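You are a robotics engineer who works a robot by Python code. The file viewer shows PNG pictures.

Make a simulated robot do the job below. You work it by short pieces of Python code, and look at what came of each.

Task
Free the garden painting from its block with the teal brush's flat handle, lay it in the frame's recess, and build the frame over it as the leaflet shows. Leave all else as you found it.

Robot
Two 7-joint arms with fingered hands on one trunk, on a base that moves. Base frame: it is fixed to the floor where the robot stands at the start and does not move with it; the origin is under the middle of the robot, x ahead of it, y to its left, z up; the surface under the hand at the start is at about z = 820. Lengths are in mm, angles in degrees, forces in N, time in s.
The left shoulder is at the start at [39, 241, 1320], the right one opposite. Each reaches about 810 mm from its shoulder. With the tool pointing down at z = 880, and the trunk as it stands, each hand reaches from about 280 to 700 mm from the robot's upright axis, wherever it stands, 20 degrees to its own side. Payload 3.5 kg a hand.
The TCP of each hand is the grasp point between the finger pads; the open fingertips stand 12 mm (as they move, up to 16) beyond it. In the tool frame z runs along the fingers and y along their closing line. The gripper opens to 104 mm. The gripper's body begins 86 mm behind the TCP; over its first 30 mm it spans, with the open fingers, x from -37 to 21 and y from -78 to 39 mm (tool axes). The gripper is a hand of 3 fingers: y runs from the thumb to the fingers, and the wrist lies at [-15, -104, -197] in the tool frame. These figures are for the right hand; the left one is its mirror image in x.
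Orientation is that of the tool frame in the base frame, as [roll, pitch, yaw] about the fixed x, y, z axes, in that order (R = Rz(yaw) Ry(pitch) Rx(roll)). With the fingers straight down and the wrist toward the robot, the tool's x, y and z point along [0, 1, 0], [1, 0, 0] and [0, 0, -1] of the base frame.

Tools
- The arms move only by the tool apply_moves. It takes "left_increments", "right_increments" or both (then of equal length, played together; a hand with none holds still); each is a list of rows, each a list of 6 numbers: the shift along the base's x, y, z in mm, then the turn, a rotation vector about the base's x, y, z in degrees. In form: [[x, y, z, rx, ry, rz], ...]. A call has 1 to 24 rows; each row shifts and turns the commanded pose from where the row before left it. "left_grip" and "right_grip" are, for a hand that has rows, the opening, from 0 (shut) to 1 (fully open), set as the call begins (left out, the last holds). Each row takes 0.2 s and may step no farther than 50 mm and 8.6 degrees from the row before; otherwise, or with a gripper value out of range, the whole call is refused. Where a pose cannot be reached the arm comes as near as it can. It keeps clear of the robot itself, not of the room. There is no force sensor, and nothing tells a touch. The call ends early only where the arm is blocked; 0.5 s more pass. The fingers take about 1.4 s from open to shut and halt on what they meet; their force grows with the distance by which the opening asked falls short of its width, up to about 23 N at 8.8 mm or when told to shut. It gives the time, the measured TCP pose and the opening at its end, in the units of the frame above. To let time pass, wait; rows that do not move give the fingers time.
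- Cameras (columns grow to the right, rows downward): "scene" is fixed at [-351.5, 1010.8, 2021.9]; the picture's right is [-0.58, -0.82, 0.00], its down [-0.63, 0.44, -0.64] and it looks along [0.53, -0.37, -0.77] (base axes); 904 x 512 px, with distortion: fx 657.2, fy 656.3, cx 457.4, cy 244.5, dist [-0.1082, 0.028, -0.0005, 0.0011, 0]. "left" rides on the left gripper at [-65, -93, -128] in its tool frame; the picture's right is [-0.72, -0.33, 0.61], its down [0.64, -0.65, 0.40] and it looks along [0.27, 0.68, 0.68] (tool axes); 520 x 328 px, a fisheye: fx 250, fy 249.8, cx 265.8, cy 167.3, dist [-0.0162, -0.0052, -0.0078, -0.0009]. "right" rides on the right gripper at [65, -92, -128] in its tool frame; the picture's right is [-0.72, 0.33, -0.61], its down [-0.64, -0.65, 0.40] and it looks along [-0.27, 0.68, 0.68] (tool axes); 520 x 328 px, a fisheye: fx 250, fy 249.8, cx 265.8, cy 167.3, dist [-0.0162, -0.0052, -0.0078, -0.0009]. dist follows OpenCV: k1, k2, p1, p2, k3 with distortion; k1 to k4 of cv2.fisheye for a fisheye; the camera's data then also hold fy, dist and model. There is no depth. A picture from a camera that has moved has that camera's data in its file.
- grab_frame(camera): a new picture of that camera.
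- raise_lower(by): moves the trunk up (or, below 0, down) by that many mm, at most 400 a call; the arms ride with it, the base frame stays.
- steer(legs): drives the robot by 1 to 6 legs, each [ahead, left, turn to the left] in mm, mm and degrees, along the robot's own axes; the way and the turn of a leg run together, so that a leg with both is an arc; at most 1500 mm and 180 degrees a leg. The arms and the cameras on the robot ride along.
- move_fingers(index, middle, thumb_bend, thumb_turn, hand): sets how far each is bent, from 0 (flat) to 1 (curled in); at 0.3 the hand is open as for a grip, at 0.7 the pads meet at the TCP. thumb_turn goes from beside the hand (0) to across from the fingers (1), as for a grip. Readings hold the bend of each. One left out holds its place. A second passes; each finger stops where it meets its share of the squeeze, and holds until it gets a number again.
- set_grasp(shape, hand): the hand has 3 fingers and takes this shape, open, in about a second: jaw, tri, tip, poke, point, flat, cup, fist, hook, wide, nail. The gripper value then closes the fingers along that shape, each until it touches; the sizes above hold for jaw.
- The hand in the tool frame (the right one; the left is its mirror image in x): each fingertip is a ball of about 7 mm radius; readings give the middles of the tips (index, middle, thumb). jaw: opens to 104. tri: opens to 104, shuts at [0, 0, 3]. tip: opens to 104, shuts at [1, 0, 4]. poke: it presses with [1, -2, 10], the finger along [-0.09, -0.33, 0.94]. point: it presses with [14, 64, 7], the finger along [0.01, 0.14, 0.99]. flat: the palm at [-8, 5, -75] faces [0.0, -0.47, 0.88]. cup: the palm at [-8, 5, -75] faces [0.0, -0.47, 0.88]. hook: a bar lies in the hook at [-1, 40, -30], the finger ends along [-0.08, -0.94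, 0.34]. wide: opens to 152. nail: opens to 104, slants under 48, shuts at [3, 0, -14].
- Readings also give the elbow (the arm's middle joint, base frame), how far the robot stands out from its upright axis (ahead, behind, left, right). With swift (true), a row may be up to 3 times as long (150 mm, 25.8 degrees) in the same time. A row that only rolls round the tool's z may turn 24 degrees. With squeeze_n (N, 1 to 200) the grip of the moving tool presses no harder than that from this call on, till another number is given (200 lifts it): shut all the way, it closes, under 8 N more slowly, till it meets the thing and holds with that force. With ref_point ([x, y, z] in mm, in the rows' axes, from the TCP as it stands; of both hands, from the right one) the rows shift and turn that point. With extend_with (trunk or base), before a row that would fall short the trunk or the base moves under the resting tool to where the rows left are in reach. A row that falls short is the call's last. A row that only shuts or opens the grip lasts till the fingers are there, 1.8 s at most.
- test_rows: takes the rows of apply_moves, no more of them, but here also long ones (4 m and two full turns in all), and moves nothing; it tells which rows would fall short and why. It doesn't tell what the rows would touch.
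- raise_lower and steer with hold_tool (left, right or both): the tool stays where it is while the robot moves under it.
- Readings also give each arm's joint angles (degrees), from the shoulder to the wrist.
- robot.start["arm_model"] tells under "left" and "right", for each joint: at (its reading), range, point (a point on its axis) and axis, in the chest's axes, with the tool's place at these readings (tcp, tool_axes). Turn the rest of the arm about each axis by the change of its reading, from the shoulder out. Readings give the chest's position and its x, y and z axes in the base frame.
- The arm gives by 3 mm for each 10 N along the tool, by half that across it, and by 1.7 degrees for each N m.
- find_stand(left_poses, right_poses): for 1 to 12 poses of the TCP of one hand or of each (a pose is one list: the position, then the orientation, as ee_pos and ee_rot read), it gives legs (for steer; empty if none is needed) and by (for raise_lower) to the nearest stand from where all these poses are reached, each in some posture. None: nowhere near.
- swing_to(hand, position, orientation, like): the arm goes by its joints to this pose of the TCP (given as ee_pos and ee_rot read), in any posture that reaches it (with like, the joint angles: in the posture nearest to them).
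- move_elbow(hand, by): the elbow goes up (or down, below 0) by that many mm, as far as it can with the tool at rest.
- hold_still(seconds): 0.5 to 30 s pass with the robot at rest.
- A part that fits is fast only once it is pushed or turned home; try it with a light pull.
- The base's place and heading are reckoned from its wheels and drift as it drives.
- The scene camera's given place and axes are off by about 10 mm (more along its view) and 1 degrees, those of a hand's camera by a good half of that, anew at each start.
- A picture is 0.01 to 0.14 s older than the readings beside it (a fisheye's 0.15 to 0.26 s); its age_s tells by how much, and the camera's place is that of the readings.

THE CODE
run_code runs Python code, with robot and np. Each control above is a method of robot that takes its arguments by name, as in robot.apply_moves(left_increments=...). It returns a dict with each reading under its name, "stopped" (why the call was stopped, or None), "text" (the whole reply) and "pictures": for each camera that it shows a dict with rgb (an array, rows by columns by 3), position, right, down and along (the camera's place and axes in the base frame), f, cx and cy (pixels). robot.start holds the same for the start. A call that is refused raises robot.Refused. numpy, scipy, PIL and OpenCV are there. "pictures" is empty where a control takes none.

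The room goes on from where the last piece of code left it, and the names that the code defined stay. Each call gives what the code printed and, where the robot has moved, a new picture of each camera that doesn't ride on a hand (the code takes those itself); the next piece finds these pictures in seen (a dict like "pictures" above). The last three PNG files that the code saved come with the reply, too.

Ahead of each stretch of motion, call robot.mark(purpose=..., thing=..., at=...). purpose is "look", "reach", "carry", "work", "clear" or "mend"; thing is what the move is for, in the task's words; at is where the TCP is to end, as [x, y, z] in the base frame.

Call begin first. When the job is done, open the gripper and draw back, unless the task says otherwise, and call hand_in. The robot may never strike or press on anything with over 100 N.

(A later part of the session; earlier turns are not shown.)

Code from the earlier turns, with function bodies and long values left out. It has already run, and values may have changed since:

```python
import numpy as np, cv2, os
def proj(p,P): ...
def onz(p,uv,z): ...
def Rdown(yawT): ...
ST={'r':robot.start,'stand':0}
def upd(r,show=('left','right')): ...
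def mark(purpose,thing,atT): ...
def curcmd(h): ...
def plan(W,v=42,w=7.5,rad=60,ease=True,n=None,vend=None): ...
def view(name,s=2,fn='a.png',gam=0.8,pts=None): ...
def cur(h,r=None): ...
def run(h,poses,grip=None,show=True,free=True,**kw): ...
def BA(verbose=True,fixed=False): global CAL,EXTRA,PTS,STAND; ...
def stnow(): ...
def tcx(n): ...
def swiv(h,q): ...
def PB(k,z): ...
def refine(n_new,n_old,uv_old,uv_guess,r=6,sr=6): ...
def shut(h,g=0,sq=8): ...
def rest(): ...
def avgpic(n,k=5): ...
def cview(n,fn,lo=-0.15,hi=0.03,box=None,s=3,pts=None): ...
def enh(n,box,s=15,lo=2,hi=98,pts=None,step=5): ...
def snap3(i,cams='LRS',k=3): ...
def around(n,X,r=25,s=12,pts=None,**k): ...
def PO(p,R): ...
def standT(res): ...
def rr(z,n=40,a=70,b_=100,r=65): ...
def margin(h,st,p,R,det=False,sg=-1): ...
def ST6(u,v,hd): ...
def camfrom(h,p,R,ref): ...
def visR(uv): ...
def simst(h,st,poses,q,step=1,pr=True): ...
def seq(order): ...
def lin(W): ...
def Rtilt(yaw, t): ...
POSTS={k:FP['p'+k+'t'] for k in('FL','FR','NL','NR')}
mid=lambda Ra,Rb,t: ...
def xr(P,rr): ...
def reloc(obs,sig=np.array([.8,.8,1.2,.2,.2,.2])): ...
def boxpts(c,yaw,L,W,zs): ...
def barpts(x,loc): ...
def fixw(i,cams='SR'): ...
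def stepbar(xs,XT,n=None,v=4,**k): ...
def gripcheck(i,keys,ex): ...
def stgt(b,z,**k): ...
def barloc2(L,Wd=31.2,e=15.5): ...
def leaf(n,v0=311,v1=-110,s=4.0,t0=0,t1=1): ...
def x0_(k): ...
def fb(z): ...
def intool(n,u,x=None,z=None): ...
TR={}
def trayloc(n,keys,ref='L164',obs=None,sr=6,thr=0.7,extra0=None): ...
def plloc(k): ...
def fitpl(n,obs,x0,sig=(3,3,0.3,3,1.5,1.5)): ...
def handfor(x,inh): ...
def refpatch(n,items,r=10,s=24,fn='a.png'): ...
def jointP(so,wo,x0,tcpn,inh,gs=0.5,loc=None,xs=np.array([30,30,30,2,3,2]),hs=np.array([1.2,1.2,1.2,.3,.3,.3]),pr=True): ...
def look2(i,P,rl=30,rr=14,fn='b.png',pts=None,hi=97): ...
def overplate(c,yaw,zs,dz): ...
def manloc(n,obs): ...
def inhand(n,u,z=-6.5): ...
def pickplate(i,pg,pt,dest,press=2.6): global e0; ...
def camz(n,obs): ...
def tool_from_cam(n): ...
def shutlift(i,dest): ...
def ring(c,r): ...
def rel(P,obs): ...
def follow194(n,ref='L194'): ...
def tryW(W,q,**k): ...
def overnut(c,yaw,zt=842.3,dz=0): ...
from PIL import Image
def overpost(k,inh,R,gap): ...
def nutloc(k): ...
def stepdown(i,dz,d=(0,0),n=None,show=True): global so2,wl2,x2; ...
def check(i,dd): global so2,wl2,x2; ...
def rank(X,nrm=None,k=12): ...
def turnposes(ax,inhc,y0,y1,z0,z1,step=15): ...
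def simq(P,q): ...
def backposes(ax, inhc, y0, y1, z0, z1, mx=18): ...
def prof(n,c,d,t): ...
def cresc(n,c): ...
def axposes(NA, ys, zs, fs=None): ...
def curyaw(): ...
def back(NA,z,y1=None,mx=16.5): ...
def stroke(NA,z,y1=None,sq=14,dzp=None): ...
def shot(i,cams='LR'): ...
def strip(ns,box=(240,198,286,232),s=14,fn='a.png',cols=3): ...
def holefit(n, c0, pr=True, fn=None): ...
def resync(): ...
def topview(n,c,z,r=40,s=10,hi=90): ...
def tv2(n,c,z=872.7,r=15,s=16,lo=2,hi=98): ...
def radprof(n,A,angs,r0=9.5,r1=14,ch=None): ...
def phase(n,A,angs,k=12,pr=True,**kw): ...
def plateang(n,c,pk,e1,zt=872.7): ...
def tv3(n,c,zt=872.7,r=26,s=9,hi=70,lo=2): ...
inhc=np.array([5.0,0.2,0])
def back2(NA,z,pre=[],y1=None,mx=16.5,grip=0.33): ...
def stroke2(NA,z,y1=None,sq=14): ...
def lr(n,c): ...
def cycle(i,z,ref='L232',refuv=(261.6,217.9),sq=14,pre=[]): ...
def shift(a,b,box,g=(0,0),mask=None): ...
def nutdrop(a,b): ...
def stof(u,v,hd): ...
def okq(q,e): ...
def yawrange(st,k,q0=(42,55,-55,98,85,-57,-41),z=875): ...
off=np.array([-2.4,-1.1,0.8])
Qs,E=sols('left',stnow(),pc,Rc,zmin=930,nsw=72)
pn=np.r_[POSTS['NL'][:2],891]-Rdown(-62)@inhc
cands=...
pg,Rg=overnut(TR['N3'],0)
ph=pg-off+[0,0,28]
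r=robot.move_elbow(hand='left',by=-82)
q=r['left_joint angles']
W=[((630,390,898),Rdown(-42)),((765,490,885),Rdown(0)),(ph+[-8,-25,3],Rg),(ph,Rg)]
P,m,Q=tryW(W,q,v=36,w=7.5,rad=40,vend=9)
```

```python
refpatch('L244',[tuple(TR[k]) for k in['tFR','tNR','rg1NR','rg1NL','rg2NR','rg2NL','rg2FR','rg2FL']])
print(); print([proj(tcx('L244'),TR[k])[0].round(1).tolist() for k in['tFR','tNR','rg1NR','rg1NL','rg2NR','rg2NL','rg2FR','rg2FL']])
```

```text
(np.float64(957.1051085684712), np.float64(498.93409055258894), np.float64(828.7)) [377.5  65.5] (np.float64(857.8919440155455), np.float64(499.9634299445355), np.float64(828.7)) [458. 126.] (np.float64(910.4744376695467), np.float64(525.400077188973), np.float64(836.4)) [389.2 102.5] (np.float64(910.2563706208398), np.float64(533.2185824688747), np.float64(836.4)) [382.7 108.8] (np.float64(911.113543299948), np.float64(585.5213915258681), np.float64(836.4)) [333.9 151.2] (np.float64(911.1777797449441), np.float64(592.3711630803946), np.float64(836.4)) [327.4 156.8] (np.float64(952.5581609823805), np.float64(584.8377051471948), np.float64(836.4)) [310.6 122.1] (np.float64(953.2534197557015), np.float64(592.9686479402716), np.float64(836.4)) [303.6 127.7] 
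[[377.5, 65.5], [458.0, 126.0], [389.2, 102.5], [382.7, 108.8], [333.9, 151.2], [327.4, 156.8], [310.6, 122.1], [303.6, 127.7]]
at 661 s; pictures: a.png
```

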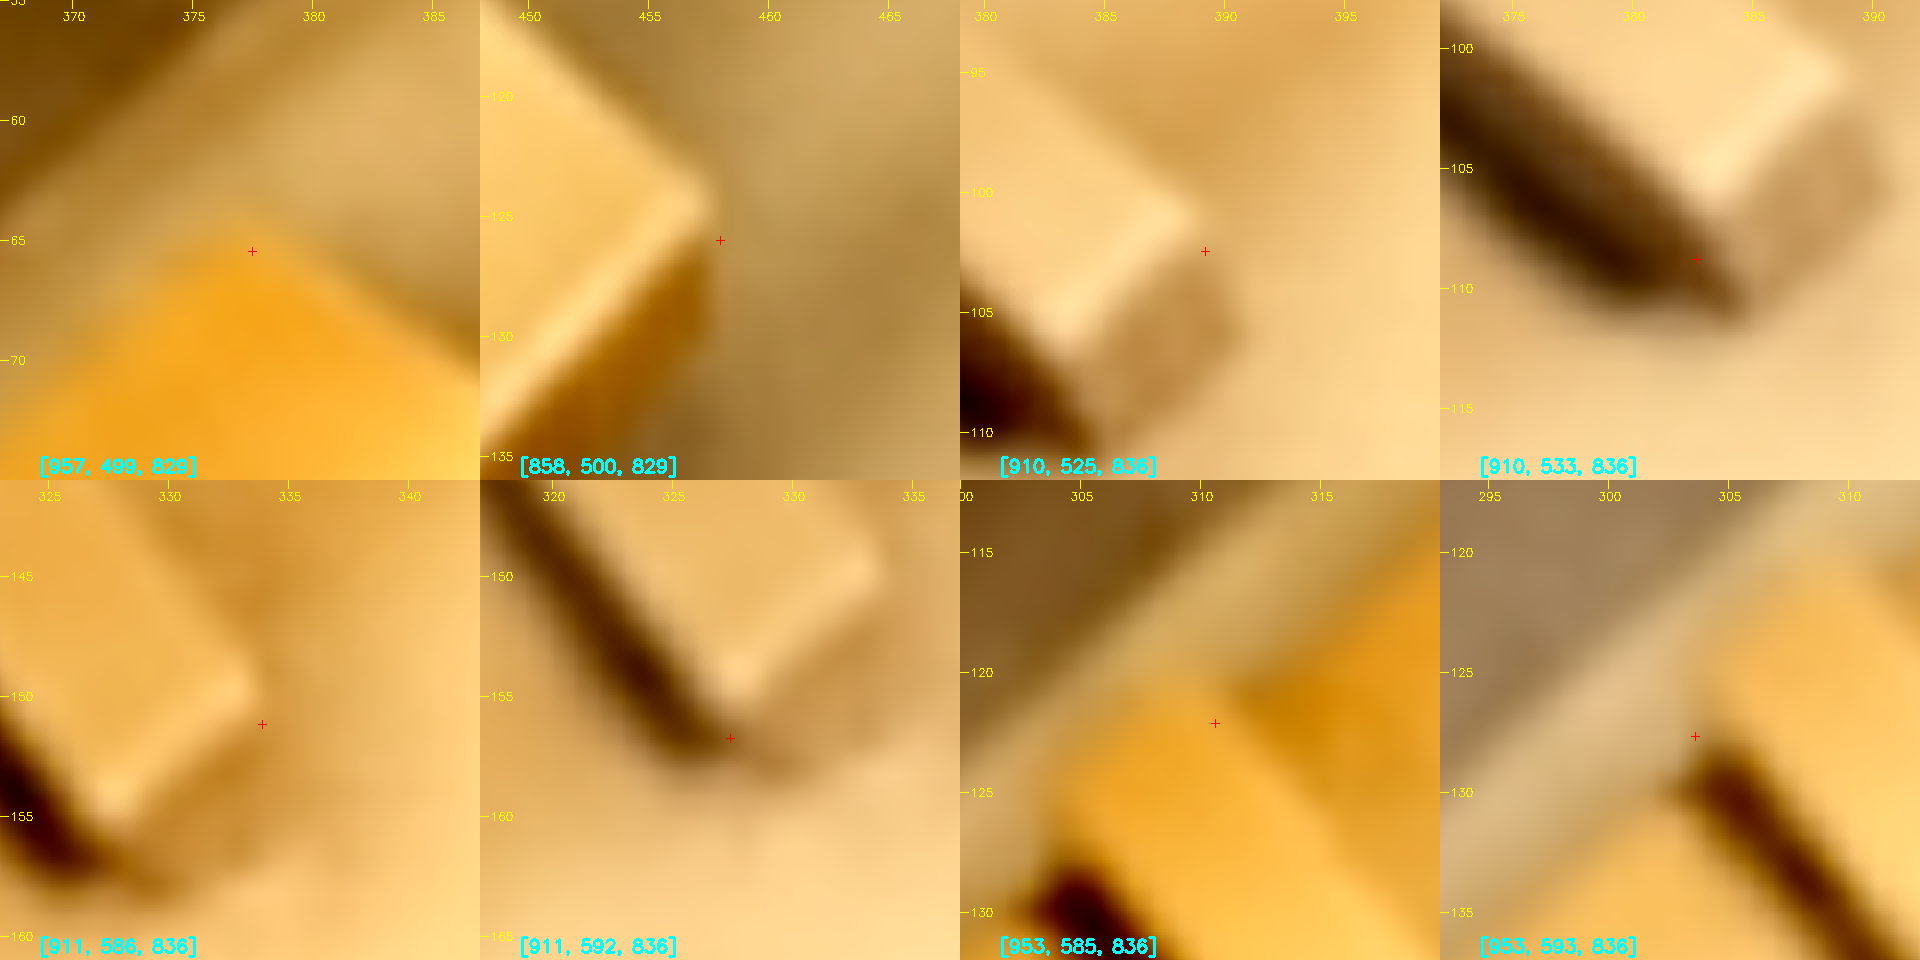

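```python
p,R=manloc('L244',{'tFR':(377.2,63.5),'tNR':(457.8,124.5),'rg1NR':(389.2,100.8),'rg1NL':(383.4,107),'rg2NR':(334,149.6),'rg2NL':(327.4,155.7),'rg2FR':(309.5,119.5),'rg2FL':(303.6,126)})
c=onz(tcx('L244'),(284.6,226.2),842.3)[0]; print(c)
a=onz(tcx('L244'),(280.3,196.3),836.4)[0]; b=onz(tcx('L244'),(272.5,202.3),836.4)[0]; print(a,b)
TR['rg3NR']=a; TR['rg3NL']=b; TR['N3']=c
offn=p-curcmd('left')[0]
for y in(-3,0,3):
  for dx in (2.3,3.5):
    R_=Rdown(y); pg=np.array(c)-R_@np.array([dx,0.7,0.6])
    print(y,dx,[round(min(np.linalg.norm((pg+R_@np.array(t_)-k)[:2]) for k in(a,b)),1) for t_ in([-6,23,4],[11,23,4])])
```

```text
L244 extra [ 0.61 -1.57 -1.05  0.39 -0.35 -0.08] res 0.92
true [882.8 646.6 870.3] cmd [883.9 648.4 870.1] off [-1.1 -1.8  0.2] rot [0.03 0.5  0.13]
[881.58816899 649.20112063 842.3       ]
[910.23613499 643.63524887 836.4       ] [910.59225924 652.36561714 836.4       ]
-3 2.3 [np.float64(7.8), np.float64(7.6)]
-3 3.5 [np.float64(8.6), np.float64(7.1)]
0 2.3 [np.float64(6.9), np.float64(8.7)]
0 3.5 [np.float64(7.5), np.float64(8.0)]
3 2.3 [np.float64(6.1), np.float64(9.8)]
3 3.5 [np.float64(6.5), np.float64(9.0)]
at 661 s; pictures: none, as the robot has not moved
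```

```python
Rg=Rdown(-1); pg=np.array(c)-Rg@np.array([3.5,0.7,0.6]); pc=pg-offn; print(pc)
P,m,Q=tryW([(pc+[0,0,16],Rg),(pc,Rg)],ST['r']['left_joint angles'],v=8,w=3,rad=8,vend=4); print(len(P),m)
run('left',P); rest(); snap3(245,'L',k=4); EXTRA['L245']=EXTRA['L244']
print(ST['r']['left_fingertips'],ST['r']['left_grip_width'])
strip(['L205','L245'],(225,175,300,255),12,'a.png',2)
uv,sc=refine('L245','L205',(260.6,217.2),(260,218),r=8,sr=5); print(uv,sc,inhand('L245',uv,0.6))
```

```text
[881.92747441 647.52915157 842.72769173]
6 [ 38.  53.  82. 352.  -2.  -0.]
left t 662.9 [882.3 647.3 842.8] z [-0.     0.002 -1.   ] y [ 1.    -0.017 -0.   ] w 31.7 elb [ 578.  844. 1123.] q [-24, 64, 20, 82, 36, -53, 63]
   err [ 0.6 -0.4  0. ] [0.2  0.02 0.02]
[[-5.6, 23.2, 4.1], [10.7, 22.8, 4.0], [-0.5, -23.9, 2.2]] 31.7
(258.75, 216.75) 0.6657674312591553 [4.28989064 0.93190791 0.6       ]
at 663 s; pictures: scene, a.png
```

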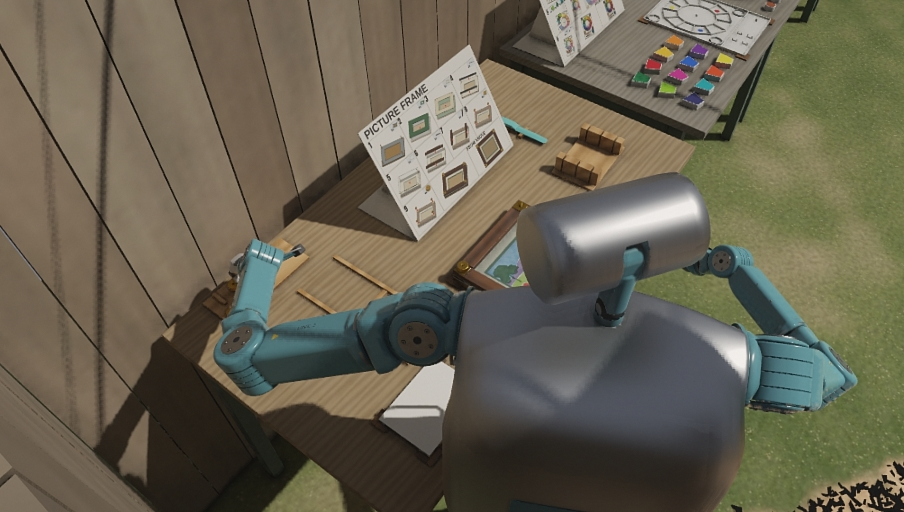

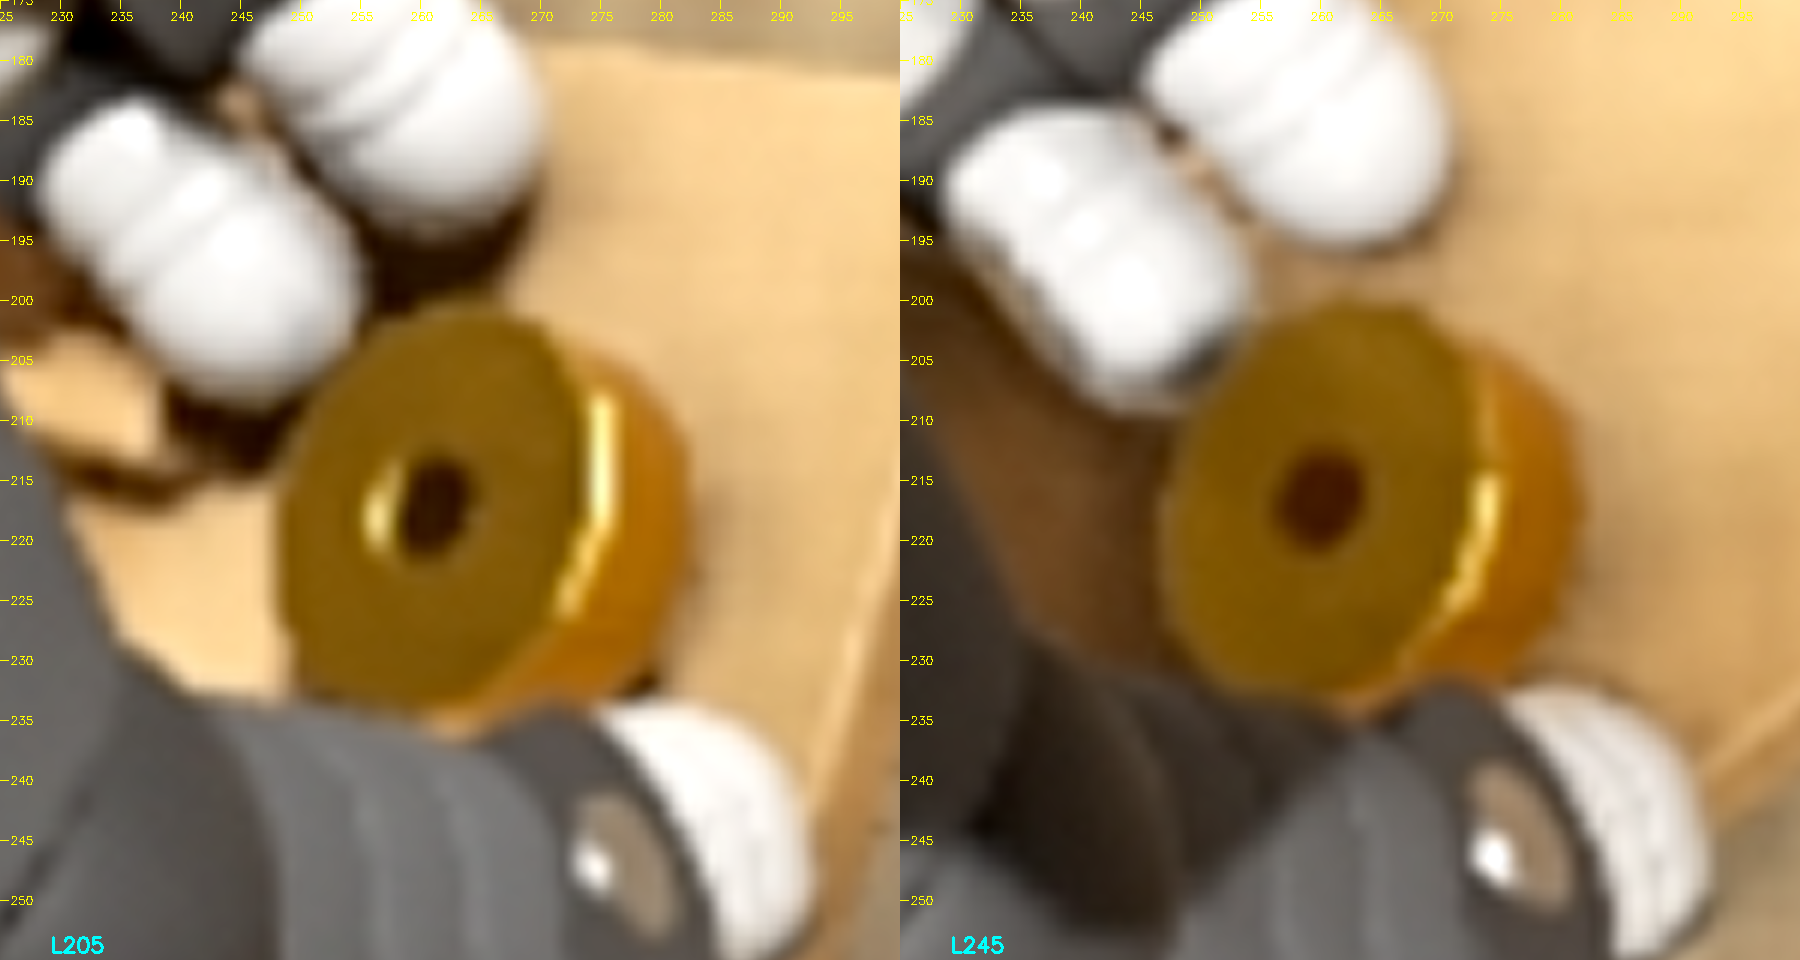

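```python
r=shut('left',0,14); rest(); snap3(246,'L',k=4); EXTRA['L246']=EXTRA['L245']
strip(['L206','L246'],(225,175,300,255),12,'c.png',2)
w=ST['r']['left_grip_width']; p0,R0=curcmd('left')
T=np.array([*POSTS['NL'][:2],872.7]); Rp=Rdown(-62); ph=overpost('NL',np.array([4.5,0.5,0.4]),Rp,5)-np.array([-1,-1,0.5])
W=[(p0+[0,0,16],R0),((770,510,882),Rdown(0)),((610,395,900),Rdown(-42)),((460,350,904),Rdown(-58)),(ph+[0,0,13],Rp),(ph,Rp)]
P,m,Q=tryW(W,ST['r']['left_joint angles'],v=36,w=7,rad=30,vend=7); print(len(P),m,Q[:,1].max(),Q[-1].round())
print([np.round(p).astype(int).tolist() for p,_ in P])
```

```text
left t 664.5 [882.5 647.4 842.8] z [ 0.     0.005 -1.   ] y [ 1.    -0.016  0.   ] w 18.4 elb [ 578.  844. 1123.] q [-24, 64, 20, 82, 36, -53, 63]
  tips [[-6.4, 14.9, 2.6], [11.6, 16.8, 3.8], [-1.1, -14.1, 3.2]]
24 [ 9. 56. 85. 97. -8. -0.] 65.96461148132347 [  27.   22.  -58.  130.   -3. -104.   61.]
[[880, 644, 859], [858, 617, 864], [836, 591, 868], [814, 564, 873], [792, 537, 877], [768, 511, 882], [744, 492, 885], [718, 473, 888], [692, 454, 891], [666, 436, 894], [641, 417, 897], [615, 400, 899], [584, 387, 901], [550, 377, 902], [517, 367, 902], [483, 357, 903], [449, 349, 904], [414, 345, 904], [383, 342, 904], [362, 340, 904], [349, 339, 904], [341, 338, 901], [341, 338, 895], [341, 338, 891]]
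at 665 s; pictures: scene, c.png
```

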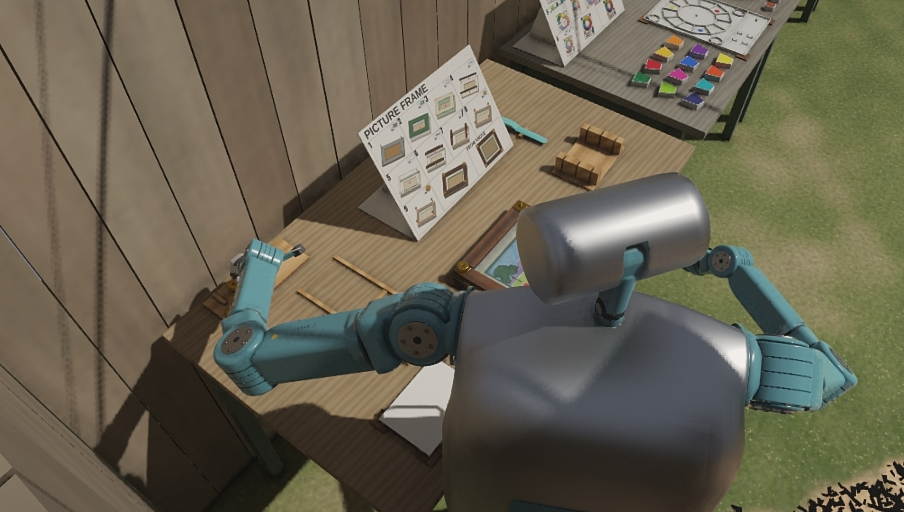

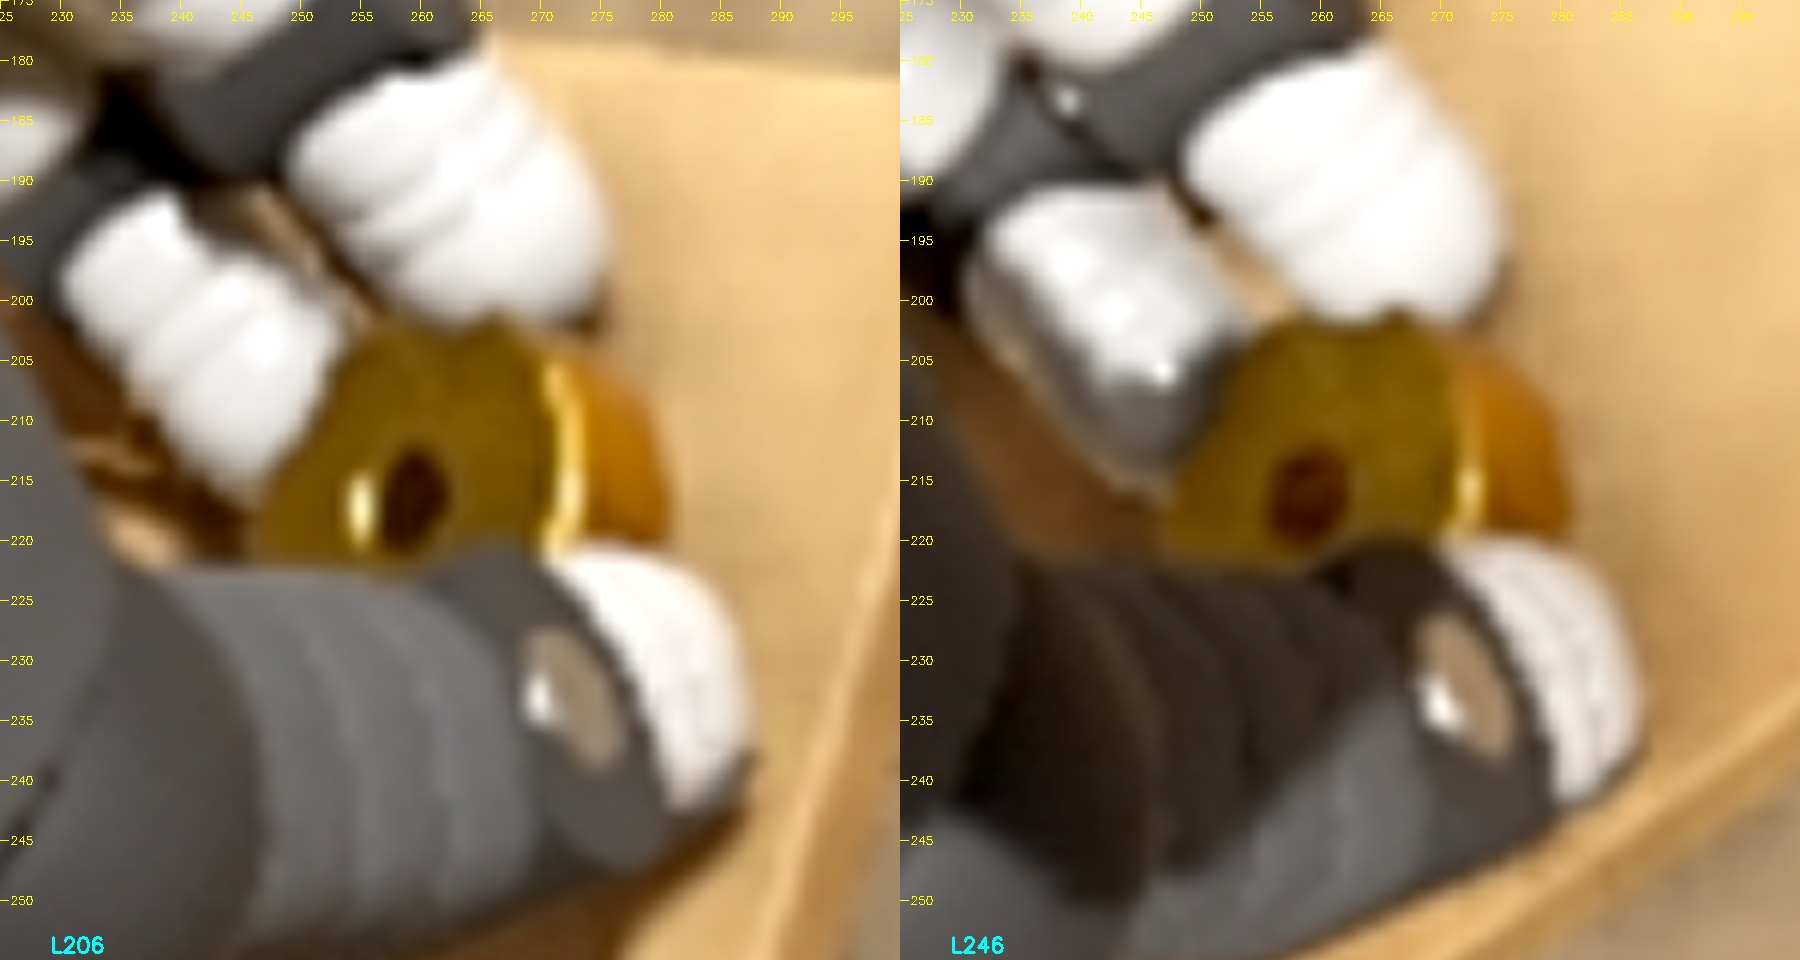

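```python
Rp=Rdown(-64); ph=overpost('NL',np.array([4.5,0.5,0.4]),Rp,5)-np.array([-1,-1,0.5])
W=[(p0+[0,0,20],R0),((770,510,884),Rdown(0)),((610,395,900),Rdown(-42)),((460,350,904),Rdown(-58)),(ph+[0,0,13],Rp),(ph,Rp)]
P,m,Q=tryW(W,ST['r']['left_joint angles'],v=37,w=7,rad=30,vend=7); print(len(P),m)
mark('carry','nut',ph+[0,0,-15])
r=run('left',P); shot(247)
view('L247',3,'a.png')
p,R=cur('left'); nc=p+R@np.array([4.5,0.5,0.4])
look2(247,T+[0,0,8],30,16,pts=np.array([T,nc,nc-[0,0,13.5]]))
```

```text
24 [10. 55. 85. 99. -8. -0.]
left t 670.1 [340.3 338.2 891. ] z [ 0.     0.003 -1.   ] y [ 0.441 -0.897 -0.002] w 15.6 elb [481. 626. 977.] q [26, 22, -57, 130, -2, -103, 60]
   err [-0.3  0.3 -0.1] [ 0.23 -0.03  0.28]
dev [-0.12  0.03  0.06] [[-6.2, 13.8, 3.1], [10.8, 15.6, 3.2], [-0.5, -15.2, 2.9]] 15.6
at 671 s; pictures: scene, a.png, b.png
```

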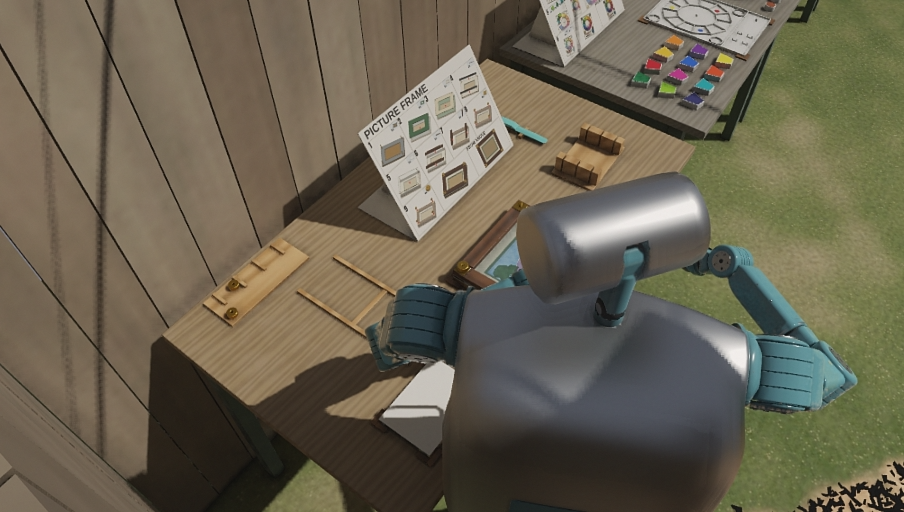

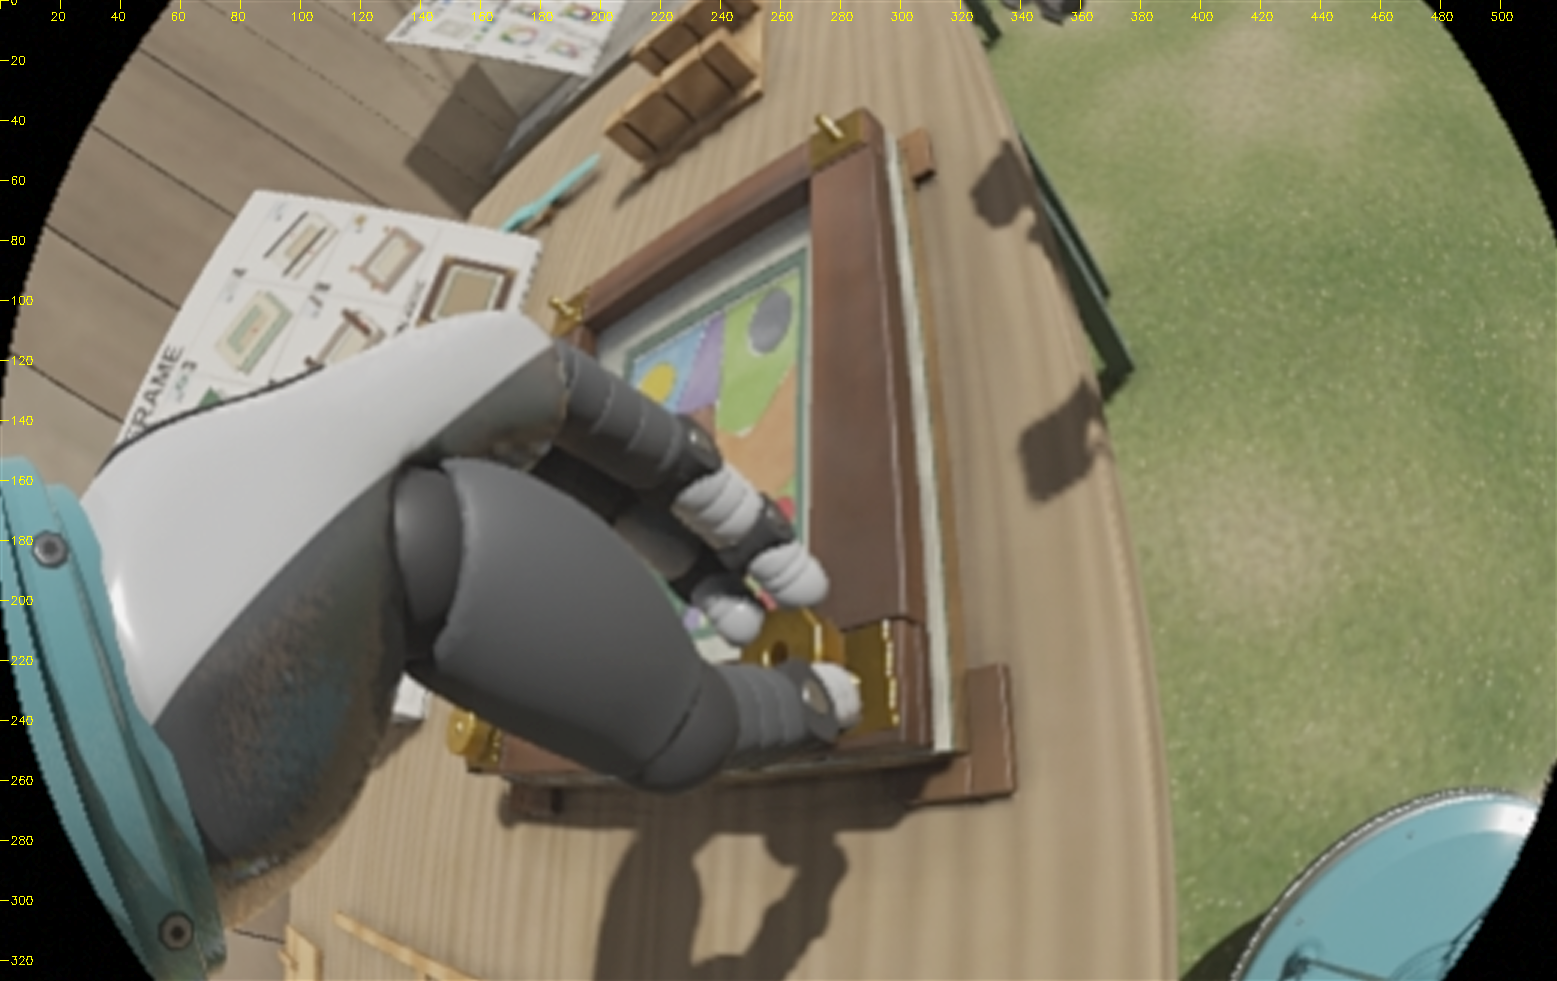

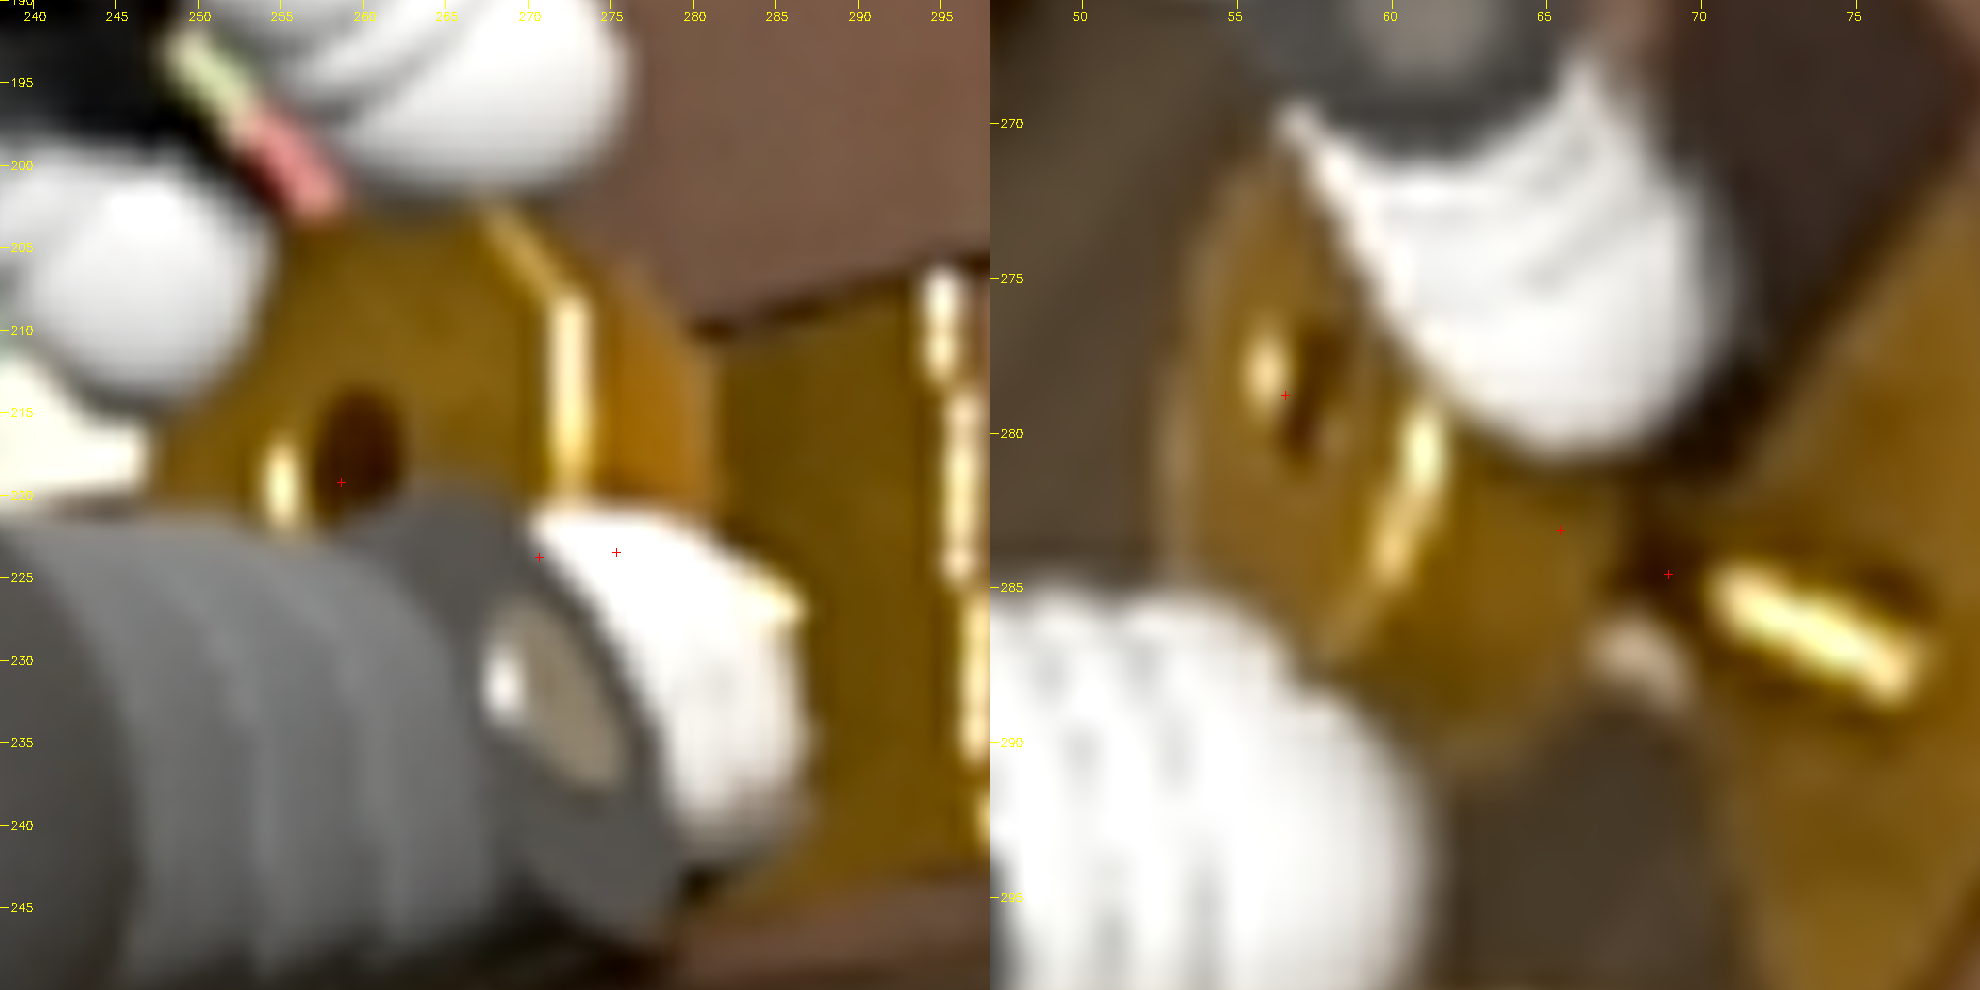

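```python
for nm,box in [('NRt',(204,132,222,150)),('FRt',(147,91,165,108)),('cwTR',(148,125,166,143)),('cwTL',(76,198,94,215)),('NLbase',(72,280,90,298))]:
    print(nm,shift('R207','R247',box).round(2))
for box in [(300,60,340,100),(260,180,300,230),(100,40,140,75)]: print('bg',shift('R207','R247',box).round(2))
refpatch('L247',['cwTR','cwBR','pNRt','pFRt','pFLt',PB('pNRb',858),PB('pNLb',858),'rNRo'])
```

```text
NRt [-0.12  0.  ]
FRt [ 0.2  -0.17]
cwTR [ 0.06 -0.11]
cwTL [ 0.14 -0.26]
NLbase [-0.56 -0.54]
bg [0.01 0.03]
bg [0.01 0.01]
bg [0.02 0.01]
cwTR [209.1 117.4] cwBR [269.8  81.6] pNRt [273.6  38.6] pFRt [183.8 100.4] pFLt [152.7 243. ] (np.float64(343.25599213516887), np.float64(100.51883667370515), np.float64(858.0)) [280.2  45.9] (np.float64(343.7564675164699), np.float64(338.51831046386445), np.float64(858.0)) [286.5 227.7] rNRo [288.6  36.4]
at 671 s; pictures: a.png
```

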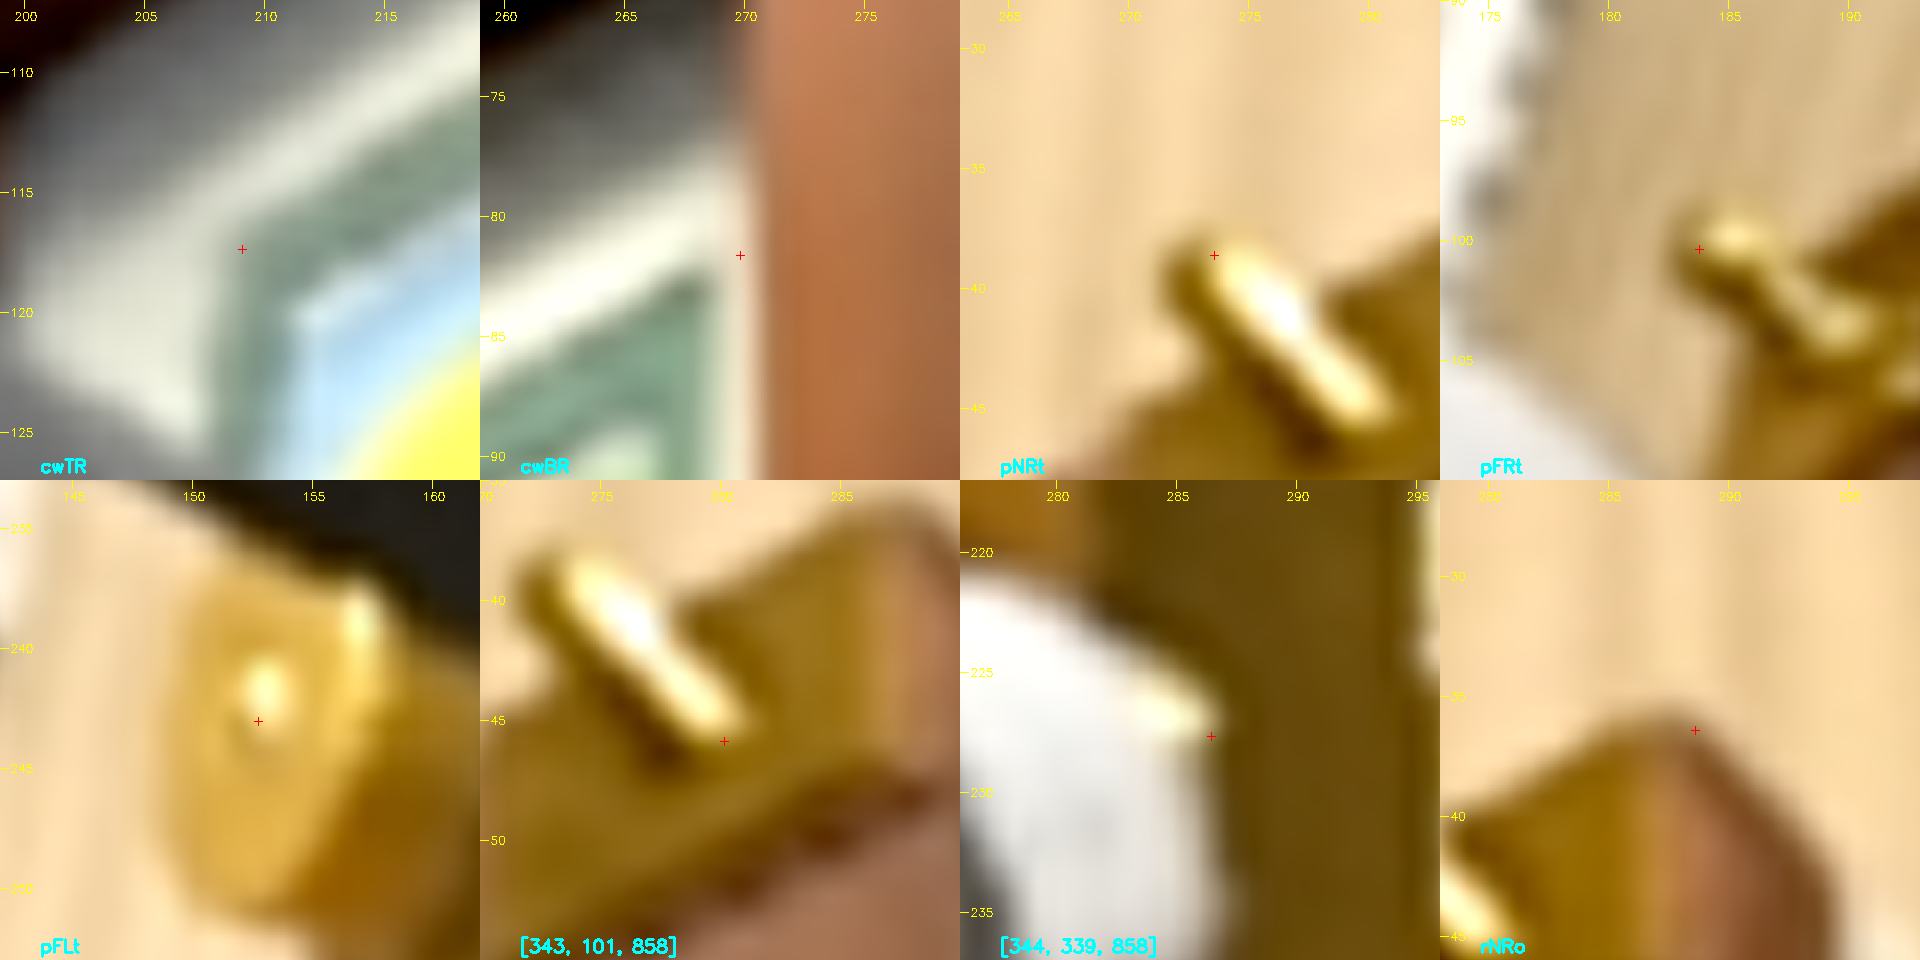

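```python
n='L247'
wl=[(n,'cwTR',(208.0,116.8)),(n,'cwBR',(269.0,81.2)),(n,'pNRt',(273.0,38.5)),(n,'pFRt',(184.1,99.6)),(n,'pFLt',(152.3,242.5)),(n,PB('pNRb',858),(279.0,45.2)),(n,'rNRo',(288.2,35.3))]
so=[(n,'top',(259.1,218.0),0.3),('R247','top',(56.9,278.8),0.5)]
inh=inhand(n,(259.1,218.0),0.4); print(inh)
x=jointP(so,wl+fixw(247,'R'),[*T[:2],891,0,0,0],n,inh,gs=0.8,loc=nutloc); print(x[:3]-T)
pts=np.array([T,x[:3],x[:3]-[0,0,13.5],T-[0,0,14.7]]+list(ring(x[:3],11.6)))
look2(247,T+[0,0,8],28,16,pts=pts)
```

```text
[4.24191988 0.13864993 0.4       ]
x [344.14 339.5  890.25  -0.    -0.     0.  ] sd [0.65 0.54 0.62 2.   3.   2.  ]
{'L247': [0.2, -0.32, 0.47, 0.07, -0.07, -0.07], 'R247': [0.22, -0.14, -0.35, 0.03, 0.01, 0.03]}
[('L247', 'pFRt', [-0.9, 0.2])]
in tool [4.27 0.18 0.43] true tcp [340.2 337.8 890.7] cmd [340.4 338.1 891.1]
[ 0.38193795  0.9833237  17.54630513]
at 671 s; pictures: b.png
```

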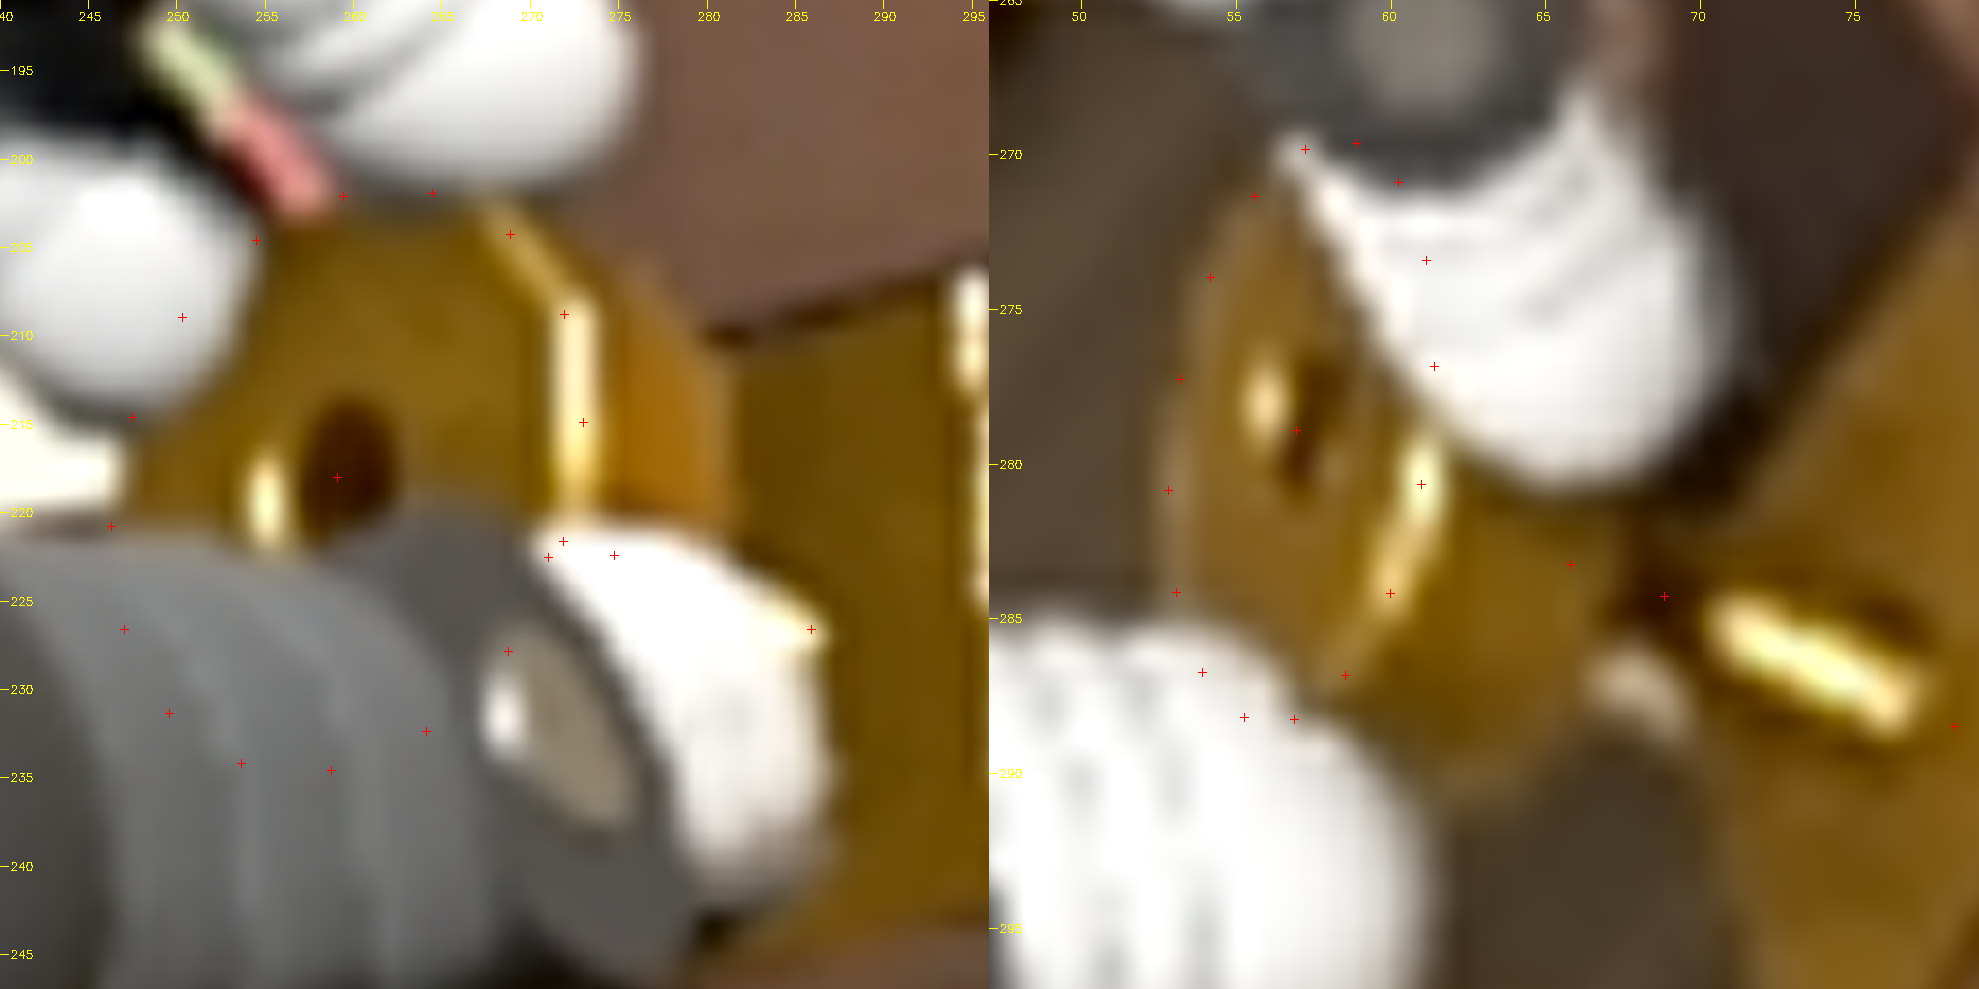

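```python
def lower(i,d,total,first=9):
    pc,Rc=curcmd('left'); e0=cur('left')[0]-pc; d=np.r_[d,0]
    run('left',[(pc+d+[0,0,-z],Rc) for z in np.linspace(0,first,5)[1:]],free=False)
    dv=cur('left')[0]-curcmd('left')[0]-e0; print('dev',dv.round(2),ST['r']['left_fingertips'])
    if dv[2]<1.2:
        run('left',[(pc+d+[0,0,-z],Rc) for z in np.linspace(first,total,4)[1:]],free=False)
    shot(i); print('dev rel',(cur('left')[0]-curcmd('left')[0]-e0).round(2))
    look2(i,T+[0,0,2],26,14,pts=np.array([T,T+[0,0,3]]+list(ring(T+[0,0,3],11.6))))
lower(248,[-0.3,-0.9],15.8)
```

```text
left t 671.8 [340.6 337.1 882.7] z [ 0.001  0.004 -1.   ] y [ 0.443 -0.897 -0.003] w 15.8 elb [480. 629. 977.] q [26, 23, -57, 129, -3, -101, 60]
   err [ 0.5 -0.1  0.6] [ 0.14 -0.04  0.21]
dev [ 0.58 -0.11  0.54] [[-5.5, 12.8, 3.5], [10.2, 16.3, 2.4], [-0.5, -15.2, 2.9]]
left t 672.7 [341.2 337.7 877.1] z [-0.     0.001 -1.   ] y [ 0.443 -0.897 -0.001] w 15.6 elb [482. 633. 976.] q [25, 23, -58, 128, -3, -100, 60]
   err [1.  0.6 1.8] [-0.01  0.02  0.21]
dev [1.11 0.6  1.92] [[-5.5, 12.8, 3.5], [10.2, 16.3, 2.4], [-0.5, -15.2, 2.9]] 14.5
dev rel [1.23 0.56 1.85]
at 673 s; pictures: scene, b.png
```

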